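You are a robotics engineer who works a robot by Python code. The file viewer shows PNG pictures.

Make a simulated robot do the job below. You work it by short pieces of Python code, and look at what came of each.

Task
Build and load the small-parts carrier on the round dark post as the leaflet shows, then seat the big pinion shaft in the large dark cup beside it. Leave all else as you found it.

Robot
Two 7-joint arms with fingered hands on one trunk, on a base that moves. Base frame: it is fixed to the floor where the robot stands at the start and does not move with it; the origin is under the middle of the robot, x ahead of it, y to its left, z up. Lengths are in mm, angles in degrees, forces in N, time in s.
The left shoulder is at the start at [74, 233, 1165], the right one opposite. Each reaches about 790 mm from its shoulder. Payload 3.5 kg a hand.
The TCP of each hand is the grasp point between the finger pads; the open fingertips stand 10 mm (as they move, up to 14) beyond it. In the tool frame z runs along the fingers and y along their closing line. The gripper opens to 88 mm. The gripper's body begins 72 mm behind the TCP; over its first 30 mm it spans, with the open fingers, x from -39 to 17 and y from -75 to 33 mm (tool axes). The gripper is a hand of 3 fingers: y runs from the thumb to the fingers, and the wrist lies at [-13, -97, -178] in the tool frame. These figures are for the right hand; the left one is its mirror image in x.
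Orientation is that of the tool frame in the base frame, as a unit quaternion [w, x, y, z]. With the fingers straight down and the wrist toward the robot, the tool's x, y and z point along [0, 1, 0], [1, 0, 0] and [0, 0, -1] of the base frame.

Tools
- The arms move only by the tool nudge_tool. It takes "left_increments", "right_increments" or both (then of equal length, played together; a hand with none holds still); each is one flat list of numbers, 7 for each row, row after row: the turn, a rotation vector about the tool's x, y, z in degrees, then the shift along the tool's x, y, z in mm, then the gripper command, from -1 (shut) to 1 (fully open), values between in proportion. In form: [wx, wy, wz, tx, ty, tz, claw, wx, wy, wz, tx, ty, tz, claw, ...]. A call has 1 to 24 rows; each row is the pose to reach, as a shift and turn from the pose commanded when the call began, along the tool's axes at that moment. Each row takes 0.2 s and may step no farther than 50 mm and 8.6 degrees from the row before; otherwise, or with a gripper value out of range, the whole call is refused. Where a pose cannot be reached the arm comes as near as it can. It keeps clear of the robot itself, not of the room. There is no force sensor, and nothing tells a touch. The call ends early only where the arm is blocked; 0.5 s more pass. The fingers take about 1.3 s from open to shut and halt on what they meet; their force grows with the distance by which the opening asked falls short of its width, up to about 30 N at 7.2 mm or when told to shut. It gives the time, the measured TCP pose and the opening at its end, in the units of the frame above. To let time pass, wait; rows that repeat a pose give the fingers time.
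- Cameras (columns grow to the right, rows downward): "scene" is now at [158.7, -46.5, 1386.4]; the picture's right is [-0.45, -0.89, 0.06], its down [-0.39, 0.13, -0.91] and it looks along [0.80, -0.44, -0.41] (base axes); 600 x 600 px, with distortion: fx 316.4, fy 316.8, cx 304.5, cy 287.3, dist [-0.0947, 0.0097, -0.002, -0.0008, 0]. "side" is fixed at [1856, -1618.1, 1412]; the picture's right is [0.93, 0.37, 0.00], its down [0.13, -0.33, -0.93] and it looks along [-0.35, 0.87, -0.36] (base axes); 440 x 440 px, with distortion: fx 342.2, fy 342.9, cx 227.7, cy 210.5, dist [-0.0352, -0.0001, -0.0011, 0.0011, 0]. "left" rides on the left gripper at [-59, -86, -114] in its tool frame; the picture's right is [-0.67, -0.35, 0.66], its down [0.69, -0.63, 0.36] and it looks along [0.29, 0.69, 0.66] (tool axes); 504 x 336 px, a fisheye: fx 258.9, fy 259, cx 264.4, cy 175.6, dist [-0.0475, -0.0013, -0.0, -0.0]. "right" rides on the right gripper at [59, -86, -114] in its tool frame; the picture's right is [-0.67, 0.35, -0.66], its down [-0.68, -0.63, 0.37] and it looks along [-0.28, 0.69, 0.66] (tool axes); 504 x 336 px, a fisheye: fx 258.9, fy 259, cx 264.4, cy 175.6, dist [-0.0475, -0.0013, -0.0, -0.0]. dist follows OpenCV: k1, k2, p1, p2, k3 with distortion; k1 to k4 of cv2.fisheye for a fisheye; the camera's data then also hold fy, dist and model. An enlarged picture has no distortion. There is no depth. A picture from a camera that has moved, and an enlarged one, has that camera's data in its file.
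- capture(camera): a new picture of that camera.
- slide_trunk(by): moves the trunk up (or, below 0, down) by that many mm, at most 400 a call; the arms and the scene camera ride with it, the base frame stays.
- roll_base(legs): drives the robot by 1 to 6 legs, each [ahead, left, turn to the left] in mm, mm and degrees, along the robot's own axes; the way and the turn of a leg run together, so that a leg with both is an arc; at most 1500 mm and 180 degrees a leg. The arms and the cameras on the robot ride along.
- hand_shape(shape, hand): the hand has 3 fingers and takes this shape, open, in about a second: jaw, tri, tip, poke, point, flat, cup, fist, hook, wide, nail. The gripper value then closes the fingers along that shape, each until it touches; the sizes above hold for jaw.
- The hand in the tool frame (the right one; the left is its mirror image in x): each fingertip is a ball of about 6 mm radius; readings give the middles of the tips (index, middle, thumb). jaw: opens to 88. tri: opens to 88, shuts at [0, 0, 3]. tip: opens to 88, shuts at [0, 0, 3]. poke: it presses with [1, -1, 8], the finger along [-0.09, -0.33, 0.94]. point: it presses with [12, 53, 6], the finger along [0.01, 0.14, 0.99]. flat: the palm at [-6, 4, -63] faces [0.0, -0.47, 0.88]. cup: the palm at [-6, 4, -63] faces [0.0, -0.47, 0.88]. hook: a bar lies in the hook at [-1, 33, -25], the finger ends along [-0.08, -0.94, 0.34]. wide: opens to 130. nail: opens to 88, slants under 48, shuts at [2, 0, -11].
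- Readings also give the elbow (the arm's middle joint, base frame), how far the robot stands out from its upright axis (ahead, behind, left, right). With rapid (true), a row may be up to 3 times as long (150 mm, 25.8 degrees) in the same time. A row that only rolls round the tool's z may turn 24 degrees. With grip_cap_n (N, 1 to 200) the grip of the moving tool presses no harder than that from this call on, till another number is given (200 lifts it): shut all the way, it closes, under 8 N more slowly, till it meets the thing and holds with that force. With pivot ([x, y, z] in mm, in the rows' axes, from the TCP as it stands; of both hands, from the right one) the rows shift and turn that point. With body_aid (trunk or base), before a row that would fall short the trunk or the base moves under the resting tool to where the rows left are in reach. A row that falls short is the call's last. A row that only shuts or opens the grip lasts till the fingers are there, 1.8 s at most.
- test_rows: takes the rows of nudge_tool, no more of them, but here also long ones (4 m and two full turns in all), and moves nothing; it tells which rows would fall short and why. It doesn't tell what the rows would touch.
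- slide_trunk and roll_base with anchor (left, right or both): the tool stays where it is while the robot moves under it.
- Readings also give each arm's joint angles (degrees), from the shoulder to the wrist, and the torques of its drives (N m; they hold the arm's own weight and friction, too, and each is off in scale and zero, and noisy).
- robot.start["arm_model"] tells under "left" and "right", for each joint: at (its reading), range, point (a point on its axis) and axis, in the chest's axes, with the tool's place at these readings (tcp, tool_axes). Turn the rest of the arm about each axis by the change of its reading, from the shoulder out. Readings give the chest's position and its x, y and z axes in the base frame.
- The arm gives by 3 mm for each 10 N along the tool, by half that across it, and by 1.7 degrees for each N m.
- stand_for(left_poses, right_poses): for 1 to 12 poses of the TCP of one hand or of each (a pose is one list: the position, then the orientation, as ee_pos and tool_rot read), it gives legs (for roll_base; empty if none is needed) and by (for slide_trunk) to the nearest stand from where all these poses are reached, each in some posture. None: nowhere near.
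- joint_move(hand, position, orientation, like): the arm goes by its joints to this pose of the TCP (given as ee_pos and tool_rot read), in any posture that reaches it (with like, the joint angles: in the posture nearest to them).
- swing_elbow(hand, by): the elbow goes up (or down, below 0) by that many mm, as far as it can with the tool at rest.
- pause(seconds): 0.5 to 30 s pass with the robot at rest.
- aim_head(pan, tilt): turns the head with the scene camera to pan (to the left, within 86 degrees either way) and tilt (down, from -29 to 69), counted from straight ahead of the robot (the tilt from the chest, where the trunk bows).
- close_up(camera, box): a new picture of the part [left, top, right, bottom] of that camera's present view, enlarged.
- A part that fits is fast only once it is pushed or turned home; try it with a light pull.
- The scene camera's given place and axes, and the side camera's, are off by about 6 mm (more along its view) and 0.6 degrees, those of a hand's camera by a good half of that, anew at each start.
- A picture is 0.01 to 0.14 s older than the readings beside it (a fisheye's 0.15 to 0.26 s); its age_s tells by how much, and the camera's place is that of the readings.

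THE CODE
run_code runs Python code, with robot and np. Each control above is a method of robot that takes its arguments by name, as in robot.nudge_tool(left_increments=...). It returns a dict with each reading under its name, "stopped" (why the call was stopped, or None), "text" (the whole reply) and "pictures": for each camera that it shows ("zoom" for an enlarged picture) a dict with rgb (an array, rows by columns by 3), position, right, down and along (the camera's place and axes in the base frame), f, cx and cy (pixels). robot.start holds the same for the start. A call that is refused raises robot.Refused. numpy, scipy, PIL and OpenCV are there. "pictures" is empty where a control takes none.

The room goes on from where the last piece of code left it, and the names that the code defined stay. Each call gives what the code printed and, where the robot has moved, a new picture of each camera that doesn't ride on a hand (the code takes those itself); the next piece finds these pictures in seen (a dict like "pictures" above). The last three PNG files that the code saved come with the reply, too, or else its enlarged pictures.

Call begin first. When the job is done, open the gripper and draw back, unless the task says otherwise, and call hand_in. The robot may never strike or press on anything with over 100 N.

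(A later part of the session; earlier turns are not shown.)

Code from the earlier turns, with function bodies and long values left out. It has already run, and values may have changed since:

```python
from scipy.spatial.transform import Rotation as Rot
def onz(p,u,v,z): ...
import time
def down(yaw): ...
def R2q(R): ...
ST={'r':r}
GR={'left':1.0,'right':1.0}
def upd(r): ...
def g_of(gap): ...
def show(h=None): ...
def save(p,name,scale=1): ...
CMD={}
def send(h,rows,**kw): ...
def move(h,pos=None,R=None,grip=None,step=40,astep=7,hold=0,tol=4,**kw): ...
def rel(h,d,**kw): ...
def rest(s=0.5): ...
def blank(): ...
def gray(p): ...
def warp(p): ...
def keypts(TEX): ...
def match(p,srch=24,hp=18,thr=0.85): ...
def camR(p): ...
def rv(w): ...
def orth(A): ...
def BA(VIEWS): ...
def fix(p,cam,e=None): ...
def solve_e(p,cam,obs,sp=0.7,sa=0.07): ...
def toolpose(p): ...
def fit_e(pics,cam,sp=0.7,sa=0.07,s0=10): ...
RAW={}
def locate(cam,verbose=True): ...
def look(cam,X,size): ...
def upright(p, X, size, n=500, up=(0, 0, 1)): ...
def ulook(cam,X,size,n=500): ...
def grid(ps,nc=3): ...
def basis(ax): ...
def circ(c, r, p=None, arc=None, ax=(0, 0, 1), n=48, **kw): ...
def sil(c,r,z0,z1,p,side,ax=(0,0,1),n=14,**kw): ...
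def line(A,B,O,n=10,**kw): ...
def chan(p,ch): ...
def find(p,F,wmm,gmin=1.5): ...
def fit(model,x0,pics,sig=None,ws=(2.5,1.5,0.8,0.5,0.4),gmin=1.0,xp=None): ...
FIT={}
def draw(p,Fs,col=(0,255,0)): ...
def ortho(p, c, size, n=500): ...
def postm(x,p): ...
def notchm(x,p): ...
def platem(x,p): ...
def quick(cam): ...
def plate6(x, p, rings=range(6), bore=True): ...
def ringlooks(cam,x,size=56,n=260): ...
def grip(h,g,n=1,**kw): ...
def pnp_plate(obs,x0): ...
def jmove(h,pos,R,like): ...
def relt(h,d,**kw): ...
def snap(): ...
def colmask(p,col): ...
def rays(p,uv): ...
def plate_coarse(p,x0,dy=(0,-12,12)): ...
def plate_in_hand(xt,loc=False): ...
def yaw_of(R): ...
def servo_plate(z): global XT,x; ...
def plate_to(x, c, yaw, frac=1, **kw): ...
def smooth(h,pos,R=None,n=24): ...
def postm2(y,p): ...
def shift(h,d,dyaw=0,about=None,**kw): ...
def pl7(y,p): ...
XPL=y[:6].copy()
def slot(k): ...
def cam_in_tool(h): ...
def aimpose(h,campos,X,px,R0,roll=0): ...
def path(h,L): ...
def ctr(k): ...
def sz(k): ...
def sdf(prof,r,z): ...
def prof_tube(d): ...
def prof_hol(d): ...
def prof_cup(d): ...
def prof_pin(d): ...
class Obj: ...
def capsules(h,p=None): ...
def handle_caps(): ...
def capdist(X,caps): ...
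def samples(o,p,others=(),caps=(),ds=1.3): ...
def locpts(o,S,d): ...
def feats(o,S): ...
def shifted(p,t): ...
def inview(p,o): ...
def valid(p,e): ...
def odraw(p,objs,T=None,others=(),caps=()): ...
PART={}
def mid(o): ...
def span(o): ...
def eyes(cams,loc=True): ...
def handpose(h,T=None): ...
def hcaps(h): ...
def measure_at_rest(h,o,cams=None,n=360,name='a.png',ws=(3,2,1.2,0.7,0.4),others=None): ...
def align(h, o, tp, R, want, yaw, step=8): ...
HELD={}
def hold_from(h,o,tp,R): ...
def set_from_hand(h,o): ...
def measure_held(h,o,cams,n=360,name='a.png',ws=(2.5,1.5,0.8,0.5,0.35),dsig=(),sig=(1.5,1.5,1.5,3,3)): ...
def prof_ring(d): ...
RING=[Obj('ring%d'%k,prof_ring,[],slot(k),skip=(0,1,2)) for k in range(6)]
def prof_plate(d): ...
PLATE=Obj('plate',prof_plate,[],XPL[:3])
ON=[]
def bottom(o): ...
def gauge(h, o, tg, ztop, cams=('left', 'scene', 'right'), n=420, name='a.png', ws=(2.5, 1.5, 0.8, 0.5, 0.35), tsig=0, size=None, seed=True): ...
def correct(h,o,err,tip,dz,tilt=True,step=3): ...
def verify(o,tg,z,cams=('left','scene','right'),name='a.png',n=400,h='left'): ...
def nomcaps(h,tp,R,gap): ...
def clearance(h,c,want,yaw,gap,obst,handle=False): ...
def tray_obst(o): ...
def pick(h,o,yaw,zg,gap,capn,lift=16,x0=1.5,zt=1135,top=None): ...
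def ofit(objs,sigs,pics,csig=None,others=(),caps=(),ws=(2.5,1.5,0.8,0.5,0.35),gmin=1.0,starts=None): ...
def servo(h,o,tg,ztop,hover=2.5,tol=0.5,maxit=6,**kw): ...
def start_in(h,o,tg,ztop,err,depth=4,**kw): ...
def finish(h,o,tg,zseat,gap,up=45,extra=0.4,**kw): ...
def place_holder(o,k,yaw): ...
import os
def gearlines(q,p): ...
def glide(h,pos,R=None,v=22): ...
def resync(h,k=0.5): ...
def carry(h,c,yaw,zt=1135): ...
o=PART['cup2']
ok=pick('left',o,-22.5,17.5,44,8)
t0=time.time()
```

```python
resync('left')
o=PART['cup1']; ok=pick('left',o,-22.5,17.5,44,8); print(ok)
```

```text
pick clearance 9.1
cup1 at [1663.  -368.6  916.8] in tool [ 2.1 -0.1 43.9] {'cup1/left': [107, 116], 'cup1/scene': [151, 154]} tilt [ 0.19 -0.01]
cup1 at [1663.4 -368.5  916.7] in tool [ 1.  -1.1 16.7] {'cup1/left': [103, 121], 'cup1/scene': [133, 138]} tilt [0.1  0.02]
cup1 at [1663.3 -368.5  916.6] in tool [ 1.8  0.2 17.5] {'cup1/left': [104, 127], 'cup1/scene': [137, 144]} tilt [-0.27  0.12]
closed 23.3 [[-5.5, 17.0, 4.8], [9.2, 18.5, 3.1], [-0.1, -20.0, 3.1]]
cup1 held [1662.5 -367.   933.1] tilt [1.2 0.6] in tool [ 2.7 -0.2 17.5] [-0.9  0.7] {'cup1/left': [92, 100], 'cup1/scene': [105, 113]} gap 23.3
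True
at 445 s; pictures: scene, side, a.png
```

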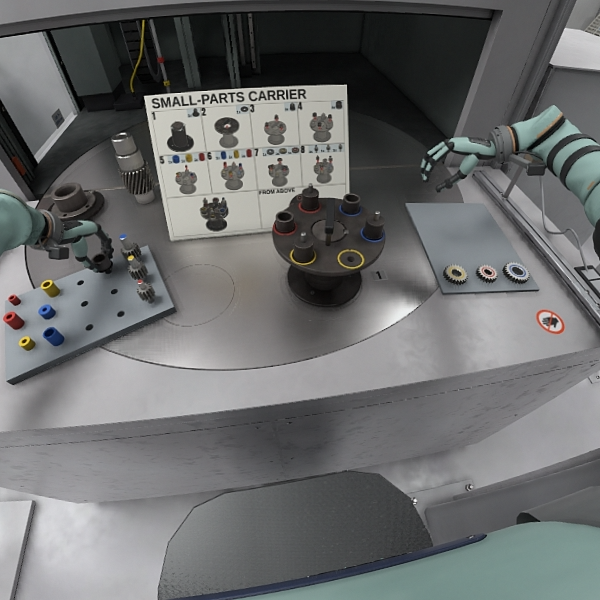

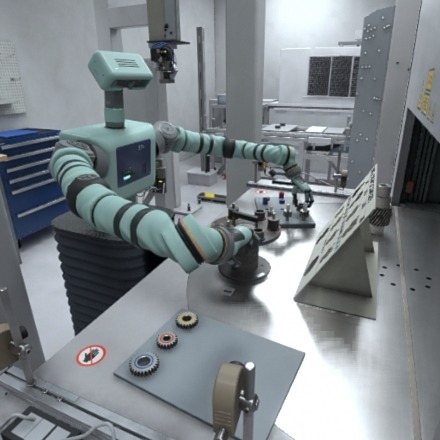

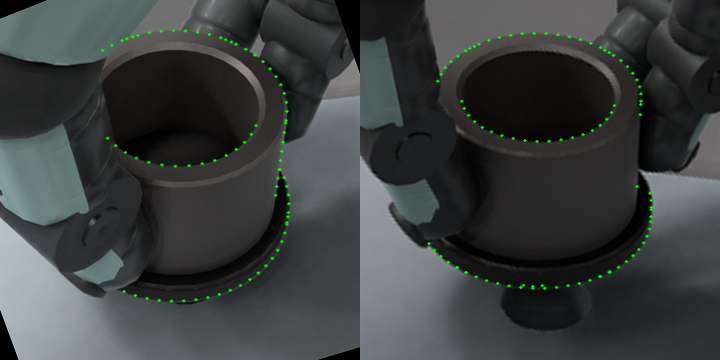

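```python
t0=time.time(); print(place_holder(o,5,-30),time.time()-t0); show('left')
os.remove('a.png') if o in ON else None
```

```text
place clearance 14.4
cup1 tip err [-1.12  0.97 10.56] tilt [-1.1 -1. ] in tool [ 2.6 -0.4 17.3] cup1L 66/93 cup1S 86/89 cup1R 121/137 ring5L 73/75 ring5S 104/110 ring5R 164/168
cup1 tip err [ 0.54 -0.38  1.86] tilt [0.2 0.2] in tool [ 2.6 -0.5 17.3] cup1L 61/92 cup1S 75/92 cup1R 122/139 ring5L 64/64 ring5S 91/91 ring5R 144/146
cup1 tip err [ 0.   -0.62  1.52] tilt [-0.7  1.8] in tool [ 2.3 -0.7 17.6] cup1L 66/89 cup1S 75/93 cup1R 114/126 ring5L 64/64 ring5S 90/92 ring5R 142/143
cup1 tip err [-0.33 -0.47  2.93] tilt [ 0.1 -0. ] in tool [ 2.5 -0.6 17.7] cup1L 60/87 cup1S 46/87 cup1R 129/137 ring5L 66/66 ring5S 91/93 ring5R 144/150
cup1 tip err [0.18 0.08 3.41] tilt [ 0.7 -1.5] in tool [ 3.  -0.6 17.1] cup1L 71/91 cup1S 76/88 cup1R 125/136 ring5L 68/68 ring5S 91/92 ring5R 147/152
cup1 tip err [0.73 0.31 2.92] tilt [-0.1 -0.1] in tool [ 3.  -0.6 17.1] cup1L 66/91 cup1S 78/92 cup1R 128/139 ring5L 68/68 ring5S 93/93 ring5R 146/151
NOT ALIGNED
False 156.84755849838257
left [1510.2 -829.8 1060.4] yaw -30.3 z [-0.007, 0.0, -1.0] gap 23.6 elbow [1414.1, -482.7, 1217.4] q [96.7, 18.7, -67.6, 92.0, 86.7, -93.6, 92.7]
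base [1050.7, -682.0, -0.3] out [638.0, 244.0, 298.0, 573.0] chest [1057.7, -685.2, 1189.4] t 461.7
at 462 s; pictures: scene, side, a.png
```

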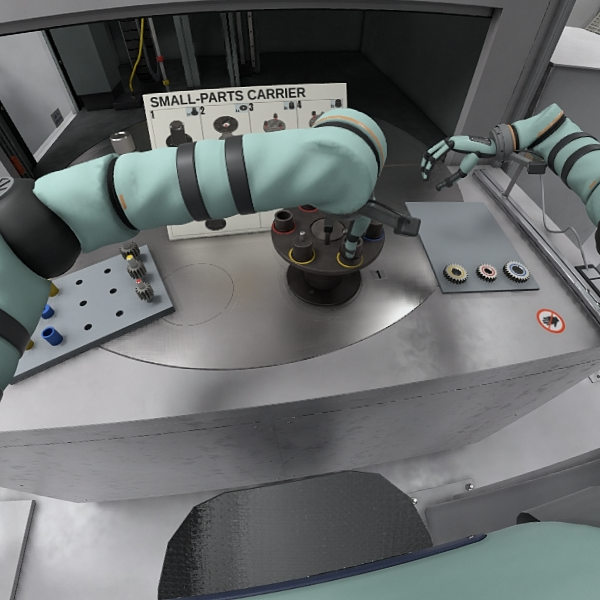

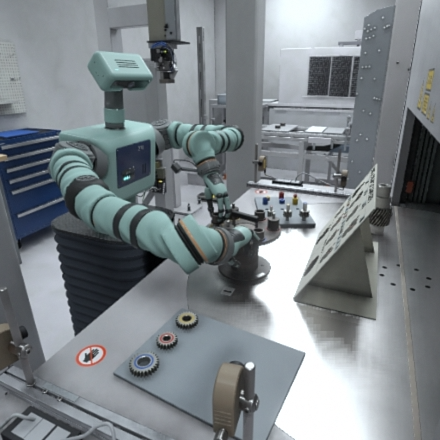

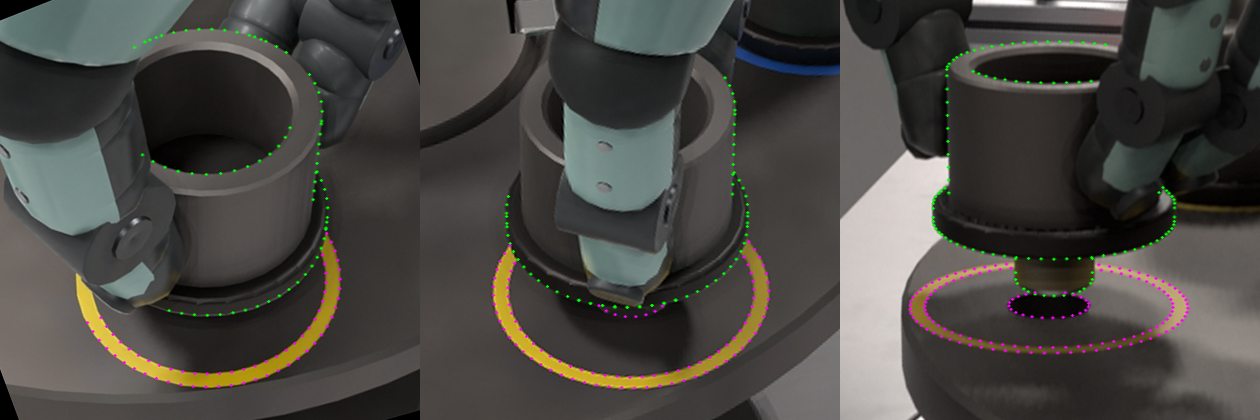

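```python
def servo(h,o,tg,ztop,hover=2.5,tol=0.55,maxit=7,ttol=1.8,**kw):
    for it in range(maxit):
        err,tip=gauge(h,o,tg,ztop,**kw)
        if FIT['frac']<0.55: print('POOR FIT'); return None
        if np.hypot(*err[:2])<tol and abs(err[2]-hover)<1.4 and np.linalg.norm(o.t)<ttol: return err
        if np.hypot(*err[:2])>8 or np.linalg.norm(o.t)>12 or it==maxit-1: print('NOT ALIGNED'); return None
        e=err.copy()
        if np.hypot(*err[:2])<2: e[:2]*=0.75
        hv_=hover+(2 if (np.hypot(*err[:2])>1.5 and err[2]>hover+4) else 0)
        correct(h,o,e,tip,hv_-err[2] if abs(err[2]-hv_)>0.7 else 0,tilt=np.linalg.norm(o.t)>(1.0 if it==0 else ttol))
rel('left',[-0.55,-0.25,-0.5],step=1); rest()
err=servo('left',o,[RING[5]],XPL[2])
if err is not None:
    e=start_in('left',o,[RING[5]],XPL[2],err)
    if e is not None: finish('left',o,[RING[5]],XPL[2],42,name='b.png'); os.remove('a.png')
```

```text
cup1 tip err [-0.24 -0.41  1.69] tilt [ 0.  -0.2] in tool [ 3.1 -0.6 17.1] cup1L 71/90 cup1S 72/91 cup1R 108/135 ring5L 63/63 ring5S 91/91 ring5R 141/144
cup1 tip err [ 0.19 -0.36 -4.06] tilt [-0.2 -0.2] in tool [ 2.9 -0.9 16.8] cup1L 84/88 cup1S 76/86 cup1R 102/117 ring5L 58/58 ring5S 86/86 ring5R 107/109
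entered
SEAT cup1 off [-0.01  0.36 -0.19] tilt [-0.2  0.1] cup1L 95/124 cup1S 97/137 cup1R 115/129 ring5L 83/85 ring5S 92/93 ring5R 85/86
at 470 s; pictures: scene, side, b.png
```

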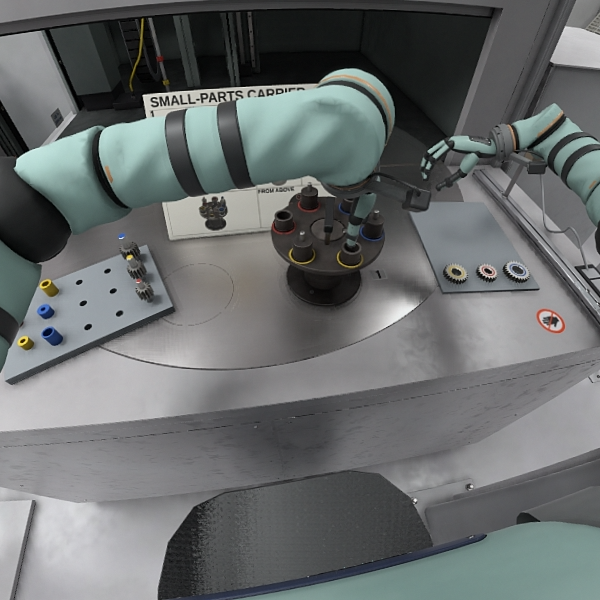

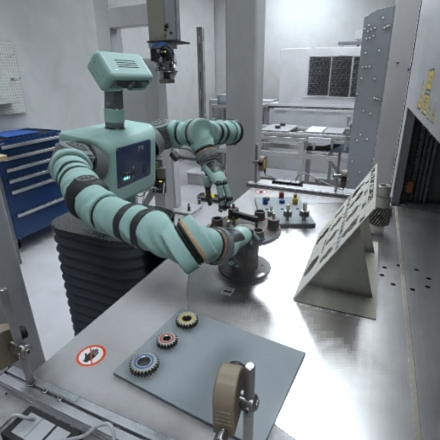

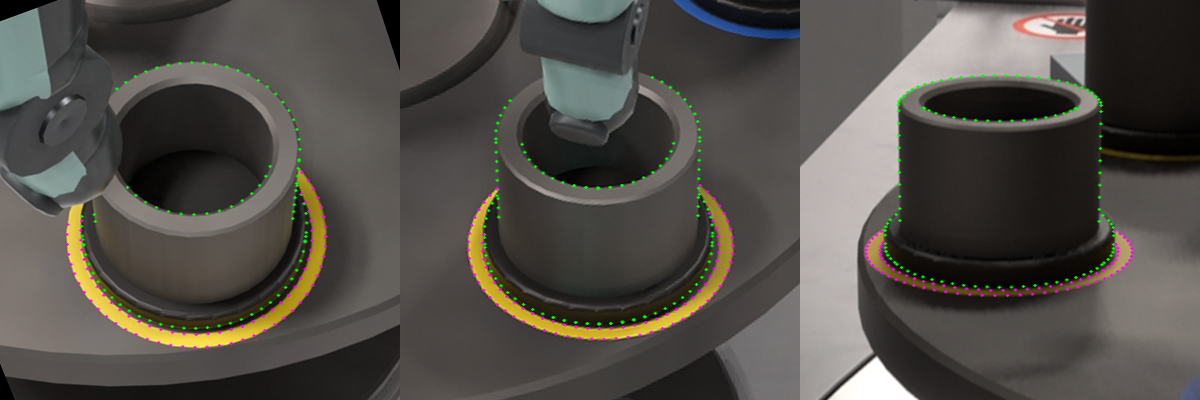

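```python
def gauge(h,o,tg,ztop,cams=('left','scene','right'),n=440,name='a.png',ws=(2.5,1.5,0.8,0.5,0.35),tsig=0.3,size=None,seed=True):
    eyes(cams)
    if seed: set_from_hand(h,o)
    pr=o.fn(o.d)[0]; zt=o.c[2]+pr[:,1].max(); zb=max(min(q.c[2] for q in tg)-8,ztop-56)
    cen=np.r_[tg[0].c[:2],(zt+zb)/2]; size=size or max(62,(zt-zb)*1.0+12,2*pr[:,0].max()+14)
    ps=[ulook(c,cen,size,n) for c in cams]; cp=hcaps(h)+handle_caps(); oth=[q for q in ON if q not in tg and q is not o]+[PLATE]
    t2=[q.copy() for q in tg]
    T=ofit([o]+t2,[[1.5,1.5,1.5,3,3]]+[[tsig,tsig,0,0,0] if q.fn is not prof_ring else [0]*5 for q in tg],ps,{'left':0.5,'right':0.5,'scene':0.5},others=oth,caps=cp,ws=ws)
    tp,R=handpose(h,T); hold_from(h,o,tp,R)
    tip=o.c+o.R()[:,2]*bottom(o); err=np.r_[tip[:2]-t2[0].c[:2],tip[2]-ztop]
    print(o.name,'tip err',np.round(err,2),'tilt',np.round(o.t,1),'in tool',np.round(HELD[h][0],1),'tg',np.round(t2[0].c[:2]-tg[0].c[:2],1),' '.join('%s %d/%d'%(k.split('/')[0]+k.split('/')[1][0].upper(),*v) for k,v in FIT['st'].items()))
    if name: save(grid([odraw(p,[o]+t2,T,oth,cp) for p in ps],len(ps)),name)
    return err,tip
def verify(o,tg,z,cams=('left','scene','right'),name='a.png',n=400,h='left'):
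    eyes(cams); o.c=np.r_[tg[0].c[:2],z]; o.t=np.zeros(2); pr=o.fn(o.d)[0]
    zt=z+pr[:,1].max(); zb=min(q.c[2] for q in tg)-8; cen=np.r_[o.c[:2],(zt+zb)/2]; size=max(62,(zt-zb)*1.0+14,2*pr[:,0].max()+14)
    ps=[ulook(c,cen,size,n) for c in cams]; cp=hcaps(h)+handle_caps(); oth=[q for q in ON if q not in tg and q is not o]+[PLATE]
    T=ofit([o]+tg,[[1,1,2,2,2]]+[[0]*5]*len(tg),ps,{'left':0.5,'right':0.5,'scene':0.5},others=oth,caps=cp,ws=(2,1.2,0.8,0.5,0.35))
    print('SEAT',o.name,'off',np.round(o.c-np.r_[tg[0].c[:2],z],2),'tilt',np.round(o.t,1),' '.join('%s %d/%d'%(k.split('/')[0]+k.split('/')[1][0].upper(),*v) for k,v in FIT['st'].items()))
    save(grid([odraw(p,[o]+tg,T,oth,cp) for p in ps],len(ps)),name)
    if o not in ON: ON.append(o)
HOL={2:PART['hol3'],4:PART['hol2'],0:PART['hol1'],3:PART['cup3'],1:PART['cup2'],5:PART['cup1']}
for q in HOL.values(): q.c[2]=XPL[2]; q.t=np.zeros(2)
upd(robot.aim_head(pan=3,tilt=45)); resync('left')
o=PART['bshB']; print([(y,clearance('left',o.c,[1.5,0,12.3],y,35,tray_obst(o))) for y in(-70,-55,-40,-22,-5,10,25)])
ok=pick('left',o,-22.5,12.3,35,4,lift=12); print(ok)
```

```text
[(-70, -5.8), (-55, -0.1), (-40, 8.5), (-22, 4.5), (-5, 0.4), (10, 1.5), (25, 1.1)]
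pick clearance 4.7
bshB at [1566.2 -274.9  917.2] in tool [ 0.3  0.2 32.8] {'bshB/left': [62, 71], 'bshB/scene': [79, 104]} tilt [-0.1  -0.09]
bshB at [1565.7 -275.5  917.9] in tool [ 2.1 -0.6 12.9] {'bshB/left': [81, 86], 'bshB/scene': [89, 104]} tilt [-0.08 -0.17]
bshB at [1565.6 -275.6  918.3] in tool [ 1.1 -0.2 12.4] {'bshB/left': [89, 89], 'bshB/scene': [95, 104]} tilt [-0.07 -0.04]
closed 17.1 [[-5.1, 12.7, 3.6], [9.7, 14.1, 2.7], [-0.2, -17.7, 3.0]]
bshB held [1562.3 -274.2  931.3] tilt [0.4 0.8] in tool [ 1.4 -2.2 12.1] [-0.2  0.8] {'bshB/left': [67, 67], 'bshB/scene': [68, 70]} gap 16.3
True
at 484 s; pictures: scene, side, a.png
```

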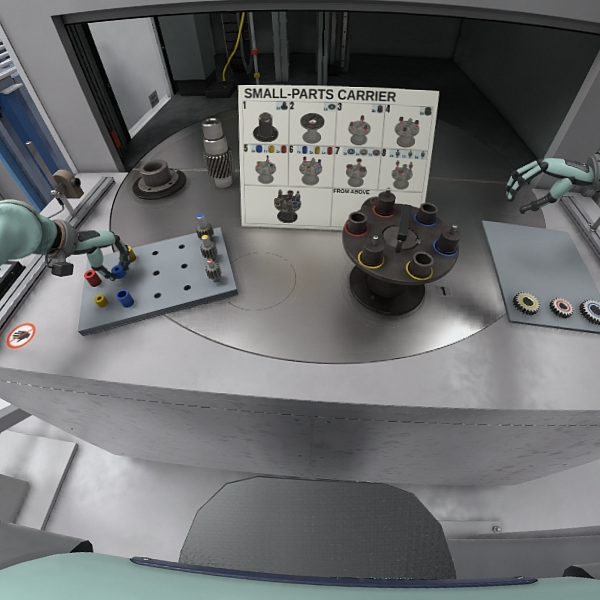

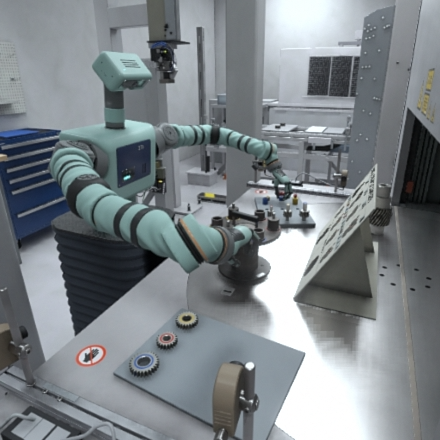

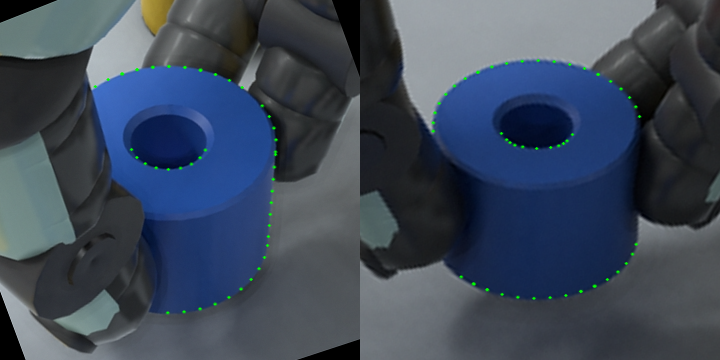

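```python
_mar=measure_at_rest
def measure_at_rest(h,o,**kw):
    if not hasattr(o,'z0'): o.z0=o.c[2]
    o.c[2]=o.z0; return _mar(h,o,**kw)
q=HOL[0]; ztop=XPL[2]+46
carry('left',q.c+[0,0,46+10],-22.5,zt=1135); rest()
measure_held('left',o,['left','scene','right'],dsig=[.2,1,.2],name='b.png'); print(o.d)
err=servo('left',o,[q,RING[0]],ztop)
```

```text
bshB held [1564.3 -881.6 1088.5] tilt [-2.2 -0.8] in tool [ 1.6 -5.2  9.3] [ 1.8 -0.7] {'bshB/left': [6, 8], 'bshB/scene': [6, 8], 'bshB/right': [17, 22]} gap 0.1
[11.762 16.84   4.2  ]
bshB tip err [-0.62  3.03  9.49] tilt [-1.5  1.1] in tool [ 4.2 -7.7 10.7] tg [ 0.1 -0.1] bshBL 4/6 bshBS 8/13 bshBR 19/28 hol1L 82/125 hol1S 108/164 hol1R 101/160 ring0L 89/90 ring0S 90/91 ring0R 85/85
bshB tip err [ 0.26 -0.78  6.2 ] tilt [-1.2  0.5] in tool [ 4.1 -6.3  9.2] tg [ 0.1 -0.1] bshBL 3/4 bshBS 9/14 bshBR 6/8 hol1L 96/127 hol1S 107/158 hol1R 105/159 ring0L 87/89 ring0S 91/91 ring0R 85/85
bshB tip err [ 2.49 -0.93  7.19] tilt [-2.   0.5] in tool [ 4.2 -3.5  5.2] tg [ 0.1 -0.1] bshBL 9/17 bshBS 16/22 bshBR 11/13 hol1L 100/132 hol1S 107/161 hol1R 111/153 ring0L 88/89 ring0S 91/91 ring0R 85/85
bshB tip err [ 1.28 -0.66  5.26] tilt [1.2 0.5] in tool [ 4.3 -2.1  4. ] tg [ 0.1 -0.1] bshBS 11/17 bshBR 10/11 hol1L 87/115 hol1S 100/155 hol1R 102/141 ring0L 88/89 ring0S 91/91 ring0R 85/85
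bshB tip err [ 2.89 -0.29  4.77] tilt [ 2.6 -3.9] in tool [5.1 0.2 3.6] tg [-0.  -0.1] bshBL 1/2 bshBS 12/15 bshBR 9/12 hol1L 90/111 hol1S 101/152 hol1R 103/139 ring0L 87/89 ring0S 91/91 ring0R 85/86
bshB tip err [-1.42  0.92  5.73] tilt [-4.1  0.9] in tool [ 4.1 -3.2  1.6] tg [-0.3 -0.3] bshBS 21/29 bshBR 5/5 hol1L 65/102 hol1S 82/150 hol1R 108/148 ring0L 89/90 ring0S 90/91 ring0R 82/84
move err left [-2.361  0.85  -3.707] [ 0.034 -0.033 -0.168]
bshB tip err [-3.64  1.64  7.  ] tilt [-1.9  1.4] in tool [ 4.6 -5.9 -0.1] tg [-0.2 -0.4] bshBL 7/9 bshBS 23/35 bshBR 5/8 hol1L 56/104 hol1S 67/141 hol1R 97/149 ring0L 86/90 ring0S 83/91 ring0R 83/85
NOT ALIGNED
at 503 s; pictures: scene, side, b.png, a.png
```

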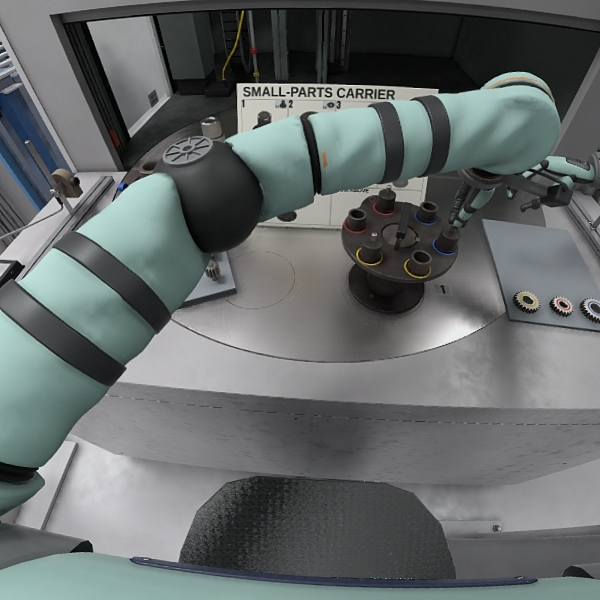

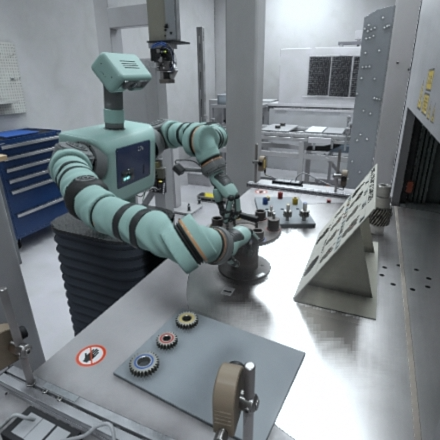

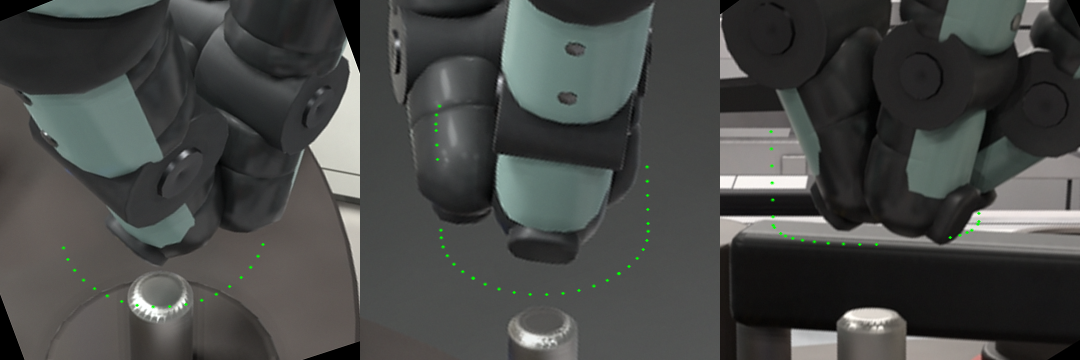

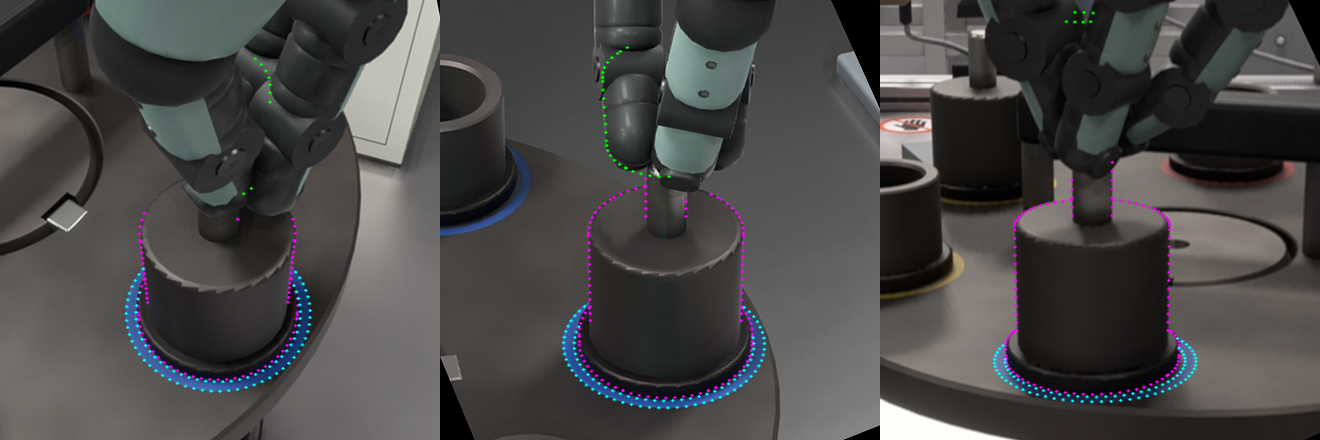

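```python
rel('left',[0,0,60],step=10); grip('left',g_of(35),2)
move('left',[1530,-450,1180],down(0)); rest(); show()
eyes(['scene','left']); 
A=ulook('scene',[1750,-250,920],600,700); save(A,'a.png'); save(RAW['left'],'b.png')
```

```text
left [1530.6 -450.4 1178.6] yaw 0.0 z [0.003, 0.0, -1.0] gap 34.0 elbow [1280.2, -206.9, 1277.1] q [88.5, 80.2, -52.0, 118.1, 112.2, -103.8, 92.3]
right [ 1653.1 -1027.3  1065.4] yaw 61.1 z [-0.009, 0.504, -0.863] gap 20.4 elbow [1348.1, -1111.8, 1188.3] q [76.5, 59.9, -66.0, 32.8, -56.3, 102.6, 71.9]
base [1050.7, -682.0, -0.3] out [637.0, 245.0, 541.0, 572.0] chest [1056.1, -682.5, 1190.3] t 510.2
at 510 s; pictures: scene, side, a.png, b.png
```

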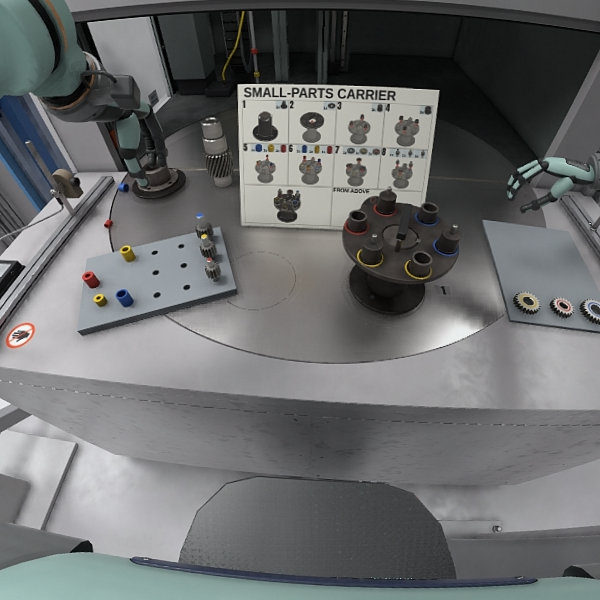

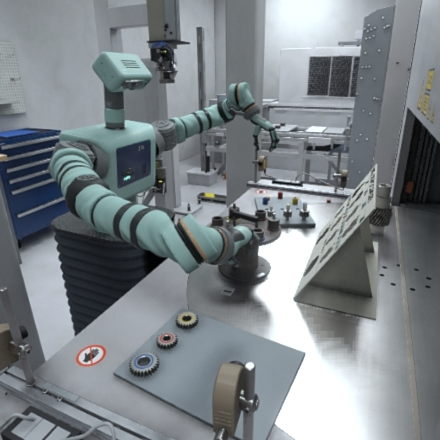

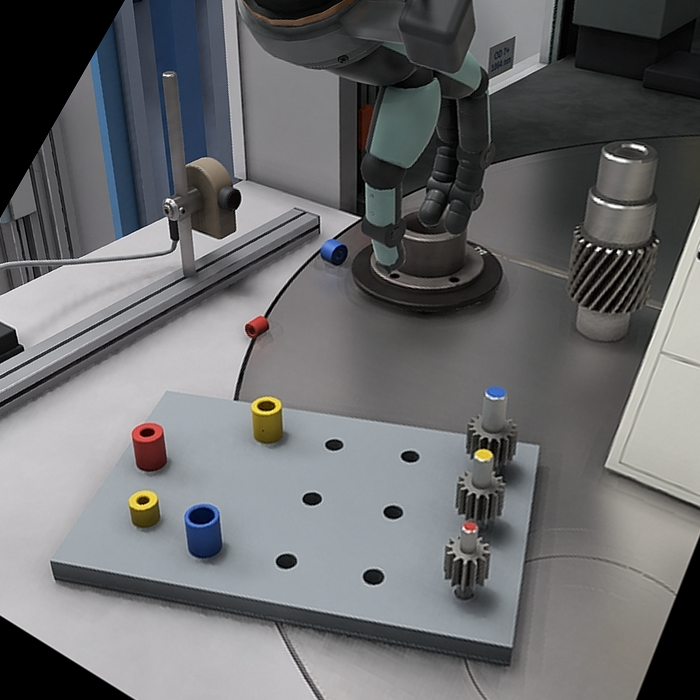

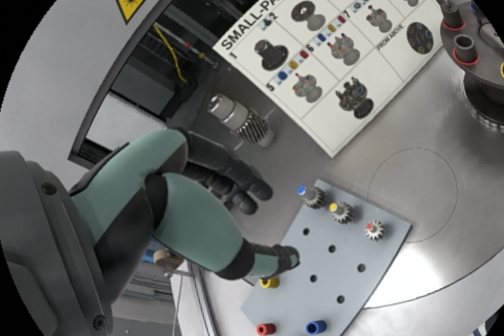

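```python
move('left',[1640,-290,1130],down(35)); rest(); show('left')
eyes(['scene','left'])
XB=onz(A,334,252,915); XR=onz(A,257,326,911); print(XB,XR)
LB=[ulook(c,XB,70,400) for c in('scene','left')]; LR=[ulook(c,XR,70,400) for c in('scene','left')]
save(grid(LB+LR,4),'a.png'); save(RAW['left'],'b.png',1.5)
eyes(['right']); save(grid([ulook(c,XPL[:3]+[0,0,15],220,600) for c in('scene','right')],2),'c.png')
```

```text
left [1640.5 -290.1 1129.8] yaw 35.1 z [-0.001, -0.002, -1.0] gap 34.0 elbow [1297.1, -212.4, 1251.2] q [82.7, 76.3, -58.7, 87.9, 96.5, -103.5, 97.1]
base [1050.7, -682.0, -0.3] out [638.0, 244.0, 536.0, 571.0] chest [1056.7, -684.2, 1188.1] t 513.0
[1894.103 -124.503  915.   ] [1743.491 -150.275  911.   ]
at 513 s; pictures: scene, side, a.png, b.png, c.png
```

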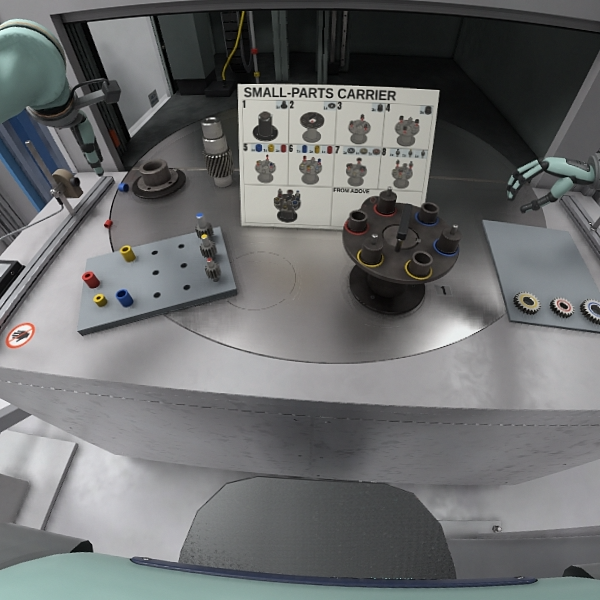

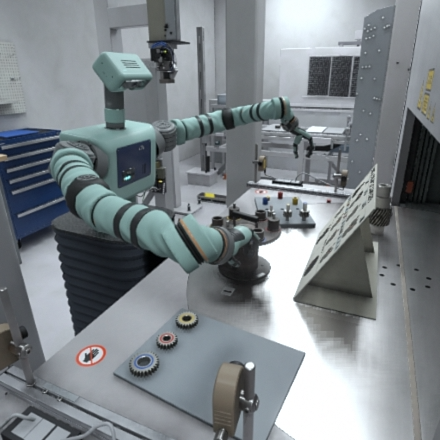

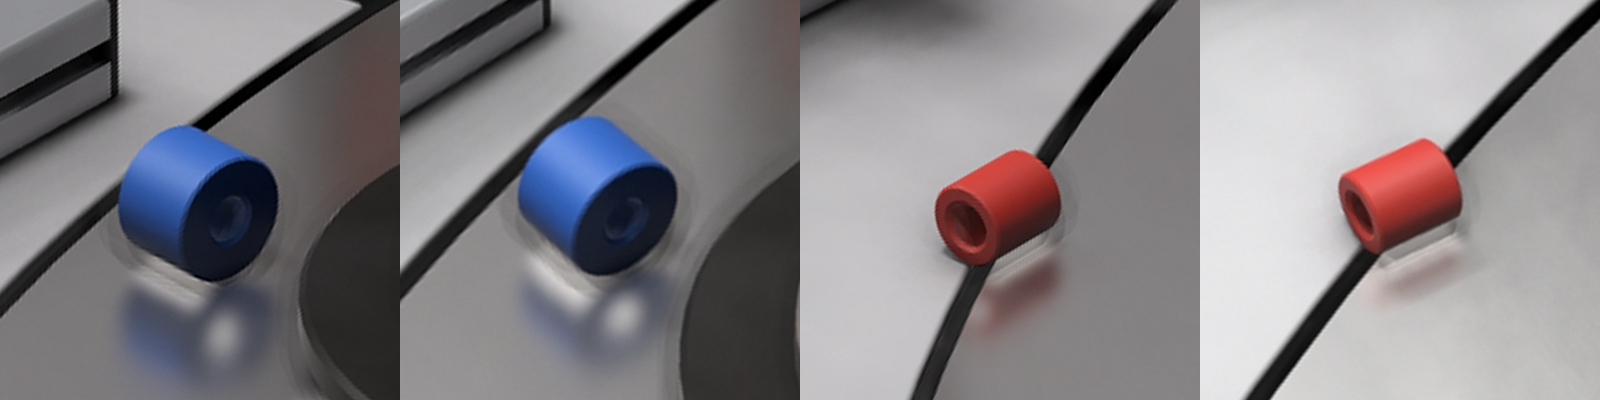

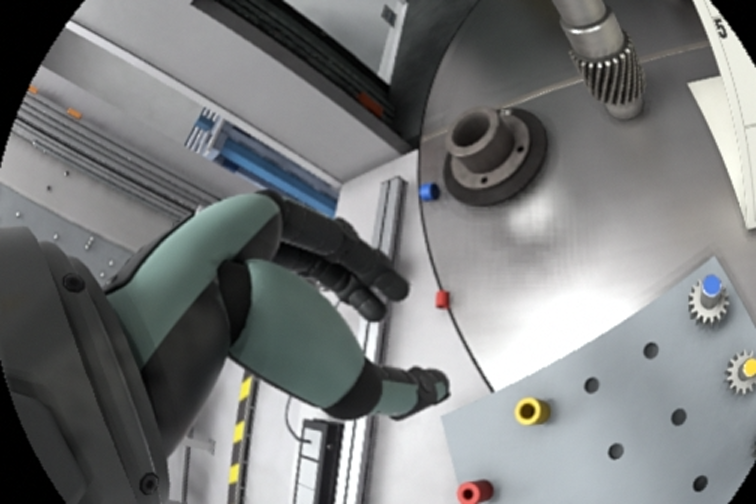

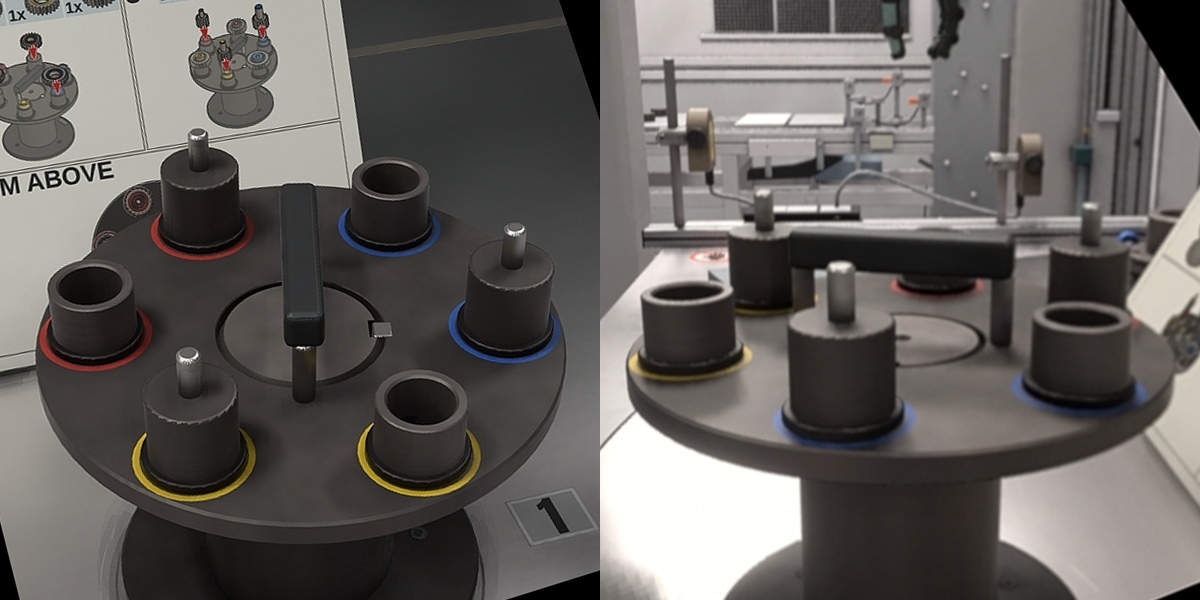

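```python
PART['bshB'].c=np.array([1894,-124,903.]); PART['bshR'].c=np.array([1743,-150,903.])
PART['bshB'].d[:]=[11.7,17,4.2]; PART['bshR'].d[:]=[7.7,17,4.2]; PART['bshY'].d[:]=[9.7,17,4.2]
resync('left')
o=PART['bshY']; print([(y,clearance('left',o.c,[1.5,0,12.3],y,31,tray_obst(o))) for y in(-70,-55,-40,-22,-5,10,25)])
def fing(h='left'): r=ST['r']; print('   gap',r[h+'_finger_gap'],r[h+'_fingertips'])
ok=pick('left',o,-15,11.8,31,6,lift=5,x0=2); print(ok); fing()
if ok:
    rest(6); measure_held('left',o,['left','scene'],name='b.png'); fing()
```

```text
[(-70, 0.1), (-55, 4.3), (-40, 11.6), (-22, 21.4), (-5, 14.6), (10, 9.9), (25, 9.6)]
pick clearance 19.8
bshY at [1500.3 -259.3  917.1] in tool [ 1.7 -1.7 34.6] {'bshY/left': [56, 59], 'bshY/scene': [94, 94]} tilt [-0.01  0.12]
bshY at [1500.  -259.4  916.9] in tool [ 1.4 -0.3 11.1] {'bshY/left': [80, 81], 'bshY/scene': [94, 94]} tilt [0.03 0.15]
closed 12.9 [[-4.9, 13.0, 3.2], [9.0, 13.4, 2.7], [-0.2, -12.6, 3.7]]
bshY held [1501.1 -259.1  923.7] tilt [-0.5  1.3] in tool [ 1.8  0.3 11.1] [0.8 1.1] {'bshY/left': [54, 55], 'bshY/scene': [53, 58]} gap 12.8
True
   gap 12.8 [[-4.9, 13.0, 3.2], [9.0, 13.4, 2.7], [-0.2, -12.6, 3.7]]
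bshY held [1501.2 -259.4  923.7] tilt [-0.3  0.4] in tool [ 1.6  0.5 10.9] [0.4 0.4] {'bshY/left': [46, 46], 'bshY/scene': [52, 56]} gap 12.5
   gap 12.5 [[-6.2, 11.6, 3.1], [10.1, 12.9, 2.8], [-0.2, -12.6, 3.7]]
at 529 s; pictures: scene, side, a.png, b.png
```

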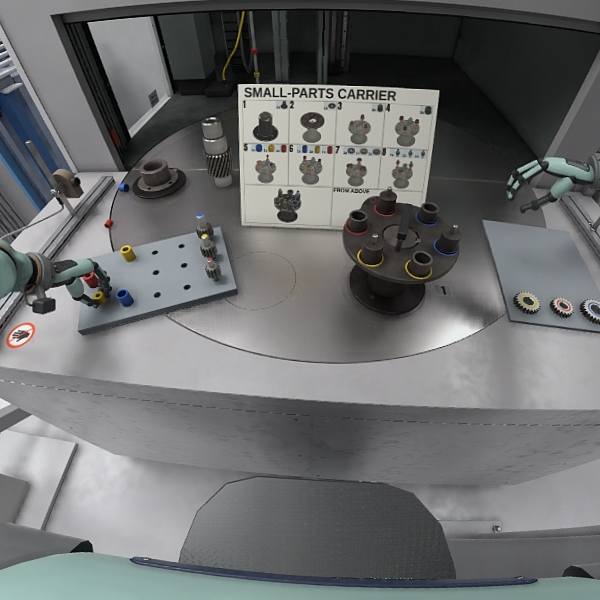

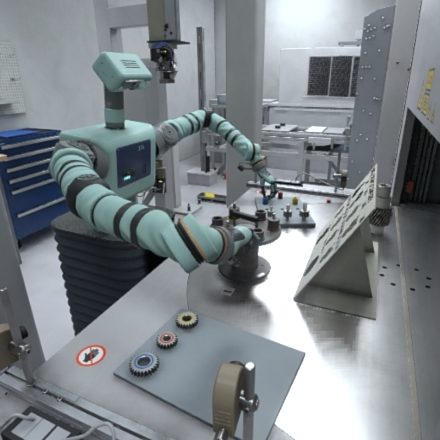

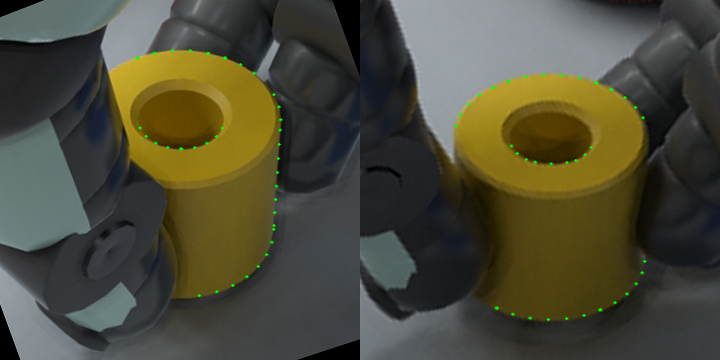

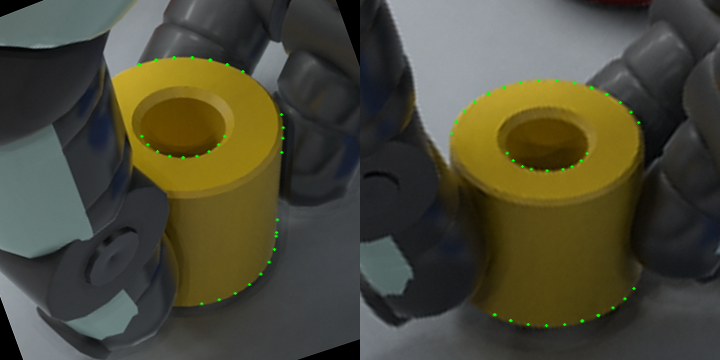

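```python
def chk(o,h='left'):
    rest(); eyes([h],False); set_from_hand(h,o); p=ulook(h,mid(o),span(o),360); cp=hcaps(h)
    eyes(['scene'],False); ps=[p,ulook('scene',mid(o),span(o),360)]
    T=ofit([o],[[1.5,1.5,1.5,3,3]],ps,{'left':0.5,'right':0.5,'scene':1.0},caps=cp)
    tp,R=handpose(h,T); hold_from(h,o,tp,R); r=ST['r']
    print('in tool',np.round(HELD[h][0],1),np.round(np.degrees(HELD[h][1][:2]),1),'fit %.2f'%FIT['frac'],'gap',r[h+'_finger_gap'],r[h+'_fingertips'])
    save(grid([odraw(p,[o],T,(),cp) for p in ps],2),'a.png')
def jog(h,d,n,rep=2):
    d=CMD[h][1].T@np.array(d,float); s=list(np.arange(1,n+1)/n); s=(s+s[::-1][1:]+[0])*rep
    return send(h,[[0,0,0,*(d*k),GR[h]] for k in s])
for d,n in [([0,0,16],2),([-16,0,0],2),([0,16,0],2),([0,0,20],1),([-20,0,0],1)]:
    jog('left',d,n); chk(o)
    if ST['r']['left_finger_gap']<10.5 or abs(HELD['left'][0][2]-11)>2: break
```

```text
in tool [ 1.8 -0.2 10.4] [-1.9  1.5] fit 0.98 gap 12.2 [[-4.8, 13.1, 3.4], [10.1, 12.9, 2.8], [-0.2, -12.6, 3.7]]
in tool [ 1.9 -0.3 10.4] [-1.9  1.7] fit 0.98 gap 12.2 [[-4.8, 13.1, 3.4], [10.1, 12.9, 2.8], [-0.2, -12.6, 3.7]]
in tool [ 2.  -0.5 10.1] [0.7 0.3] fit 0.99 gap 13.1 [[-4.6, 11.9, 3.0], [10.1, 12.9, 2.8], [-0.4, -14.0, 2.5]]
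in tool [ 2.1 -0.5 10.1] [0.9 0.3] fit 0.97 gap 13.1 [[-4.6, 11.9, 3.0], [10.1, 12.9, 2.8], [-0.4, -14.0, 2.5]]
in tool [ 2.1 -0.5 10.1] [1.  0.3] fit 0.98 gap 13.1 [[-4.6, 11.9, 3.0], [10.1, 12.9, 2.8], [-0.4, -14.0, 2.5]]
at 540 s; pictures: scene, side, a.png
```

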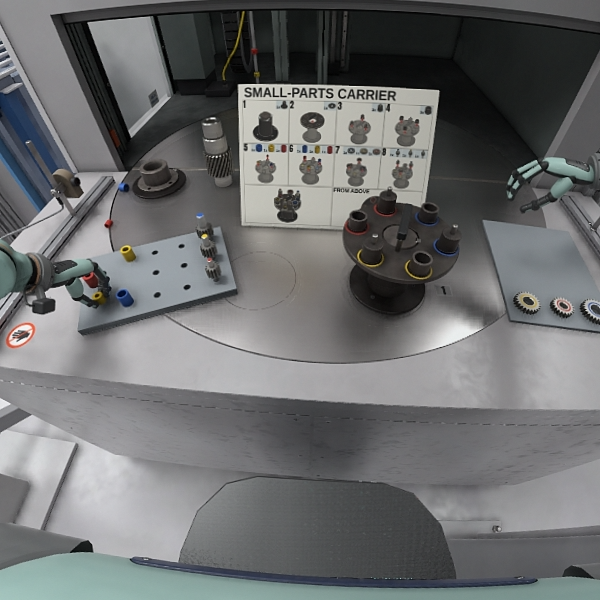

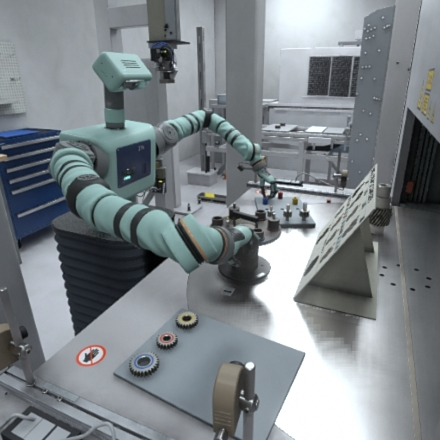

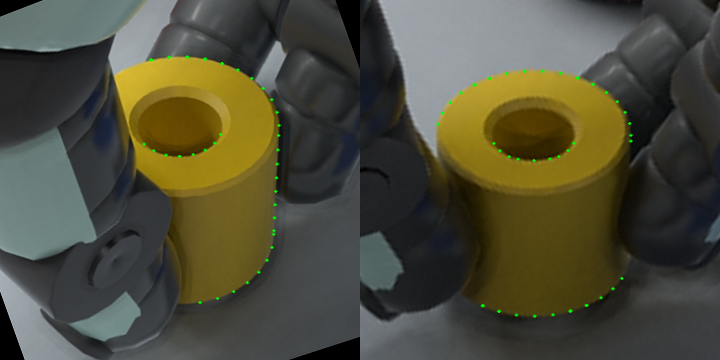

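```python
GAP0={}
class Lost(Exception): pass
def holding(h):
    g=ST['r'][h+'_finger_gap']
    if g<GAP0[h]-3.5 or g>GAP0[h]+4: fing(h); raise Lost('gap changed from %.1f to %.1f'%(GAP0[h],g))
def slow(h,pos,R=None,v=10,w=3):
    p0,R0=CMD[h]; R=R0 if R is None else R; pos=np.array(pos,float); rot=Rot.from_matrix(R0.T@R).as_rotvec(degrees=True)
    N=max(np.linalg.norm(pos-p0)/v,np.linalg.norm(rot)/w); parts=int(np.ceil(max(N,1)/19))
    for j in range(1,parts+1):
        pa,Ra=CMD[h]; pb=p0+(pos-p0)*j/parts; Rb=R0@rv(rot*j/parts); n=int(np.ceil(N/parts))+4
        vel=np.minimum(1,np.minimum(np.arange(1,n+1),np.arange(n,0,-1))/4.); s=np.cumsum(vel)/vel.sum()
        d=Ra.T@(pb-pa); ww=Rot.from_matrix(Ra.T@Rb).as_rotvec(degrees=True)
        r=send(h,[[*(ww*k),*(d*k),GR[h]] for k in s])
        if r.get('stopped'): raise Lost('stopped')
        if GR[h]<-0.99: holding(h)
def carry(h,c,yaw,zt=1135,Rw=None):
    resync(h); Rw=down(yaw) if Rw is None else Rw; ax=Rw@HELD[h][1]; w=np.cross(ax,[0,0,1]); Rw=rv(np.degrees(w)/max(1e-9,np.linalg.norm(w))*np.arcsin(min(1,np.linalg.norm(w))))@Rw
    p0,R0=CMD[h]; g=np.array(c,float)-Rw@HELD[h][0]; zt=max(zt,g[2])
    slow(h,[p0[0],p0[1],zt],v=8); slow(h,[g[0],g[1],zt],Rw); slow(h,g,v=6)
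_gauge=gauge
def gauge(h,o,tg,ztop,**kw):
    holding(h); return _gauge(h,o,tg,ztop,**kw)
GAP0['left']=13.0
q=HOL[4]; print([(y,clearance('left',q.c+[0,0,30],[2,0,10],y,31,[a for a in ON if a is not q],True)) for y in(-55,-40,-22,-5,10,25)])
carry('left',q.c+[0,0,46+11],-10,zt=1115); rest(); fing()
measure_held('left',o,['left','scene','right'],dsig=[.2,1,.2],name='b.png'); print(o.d)
```

```text
[(-55, 10.8), (-40, 11.7), (-22, 16.2), (-5, 21.9), (10, 27.5), (25, 33.3)]
   gap 13.0 [[-4.2, 10.5, 2.3], [8.6, 12.7, 2.8], [-1.3, -13.2, 2.0]]
bshY held [1531.5 -753.8 1083.4] tilt [2.  1.3] in tool [ 3.5 -0.3 13.6] [-0.6  2.2] {'bshY/left': [20, 22], 'bshY/scene': [30, 31], 'bshY/right': [43, 53]} gap 13.0
[ 9.769 18.206  4.168]
at 564 s; pictures: scene, side, b.png
```

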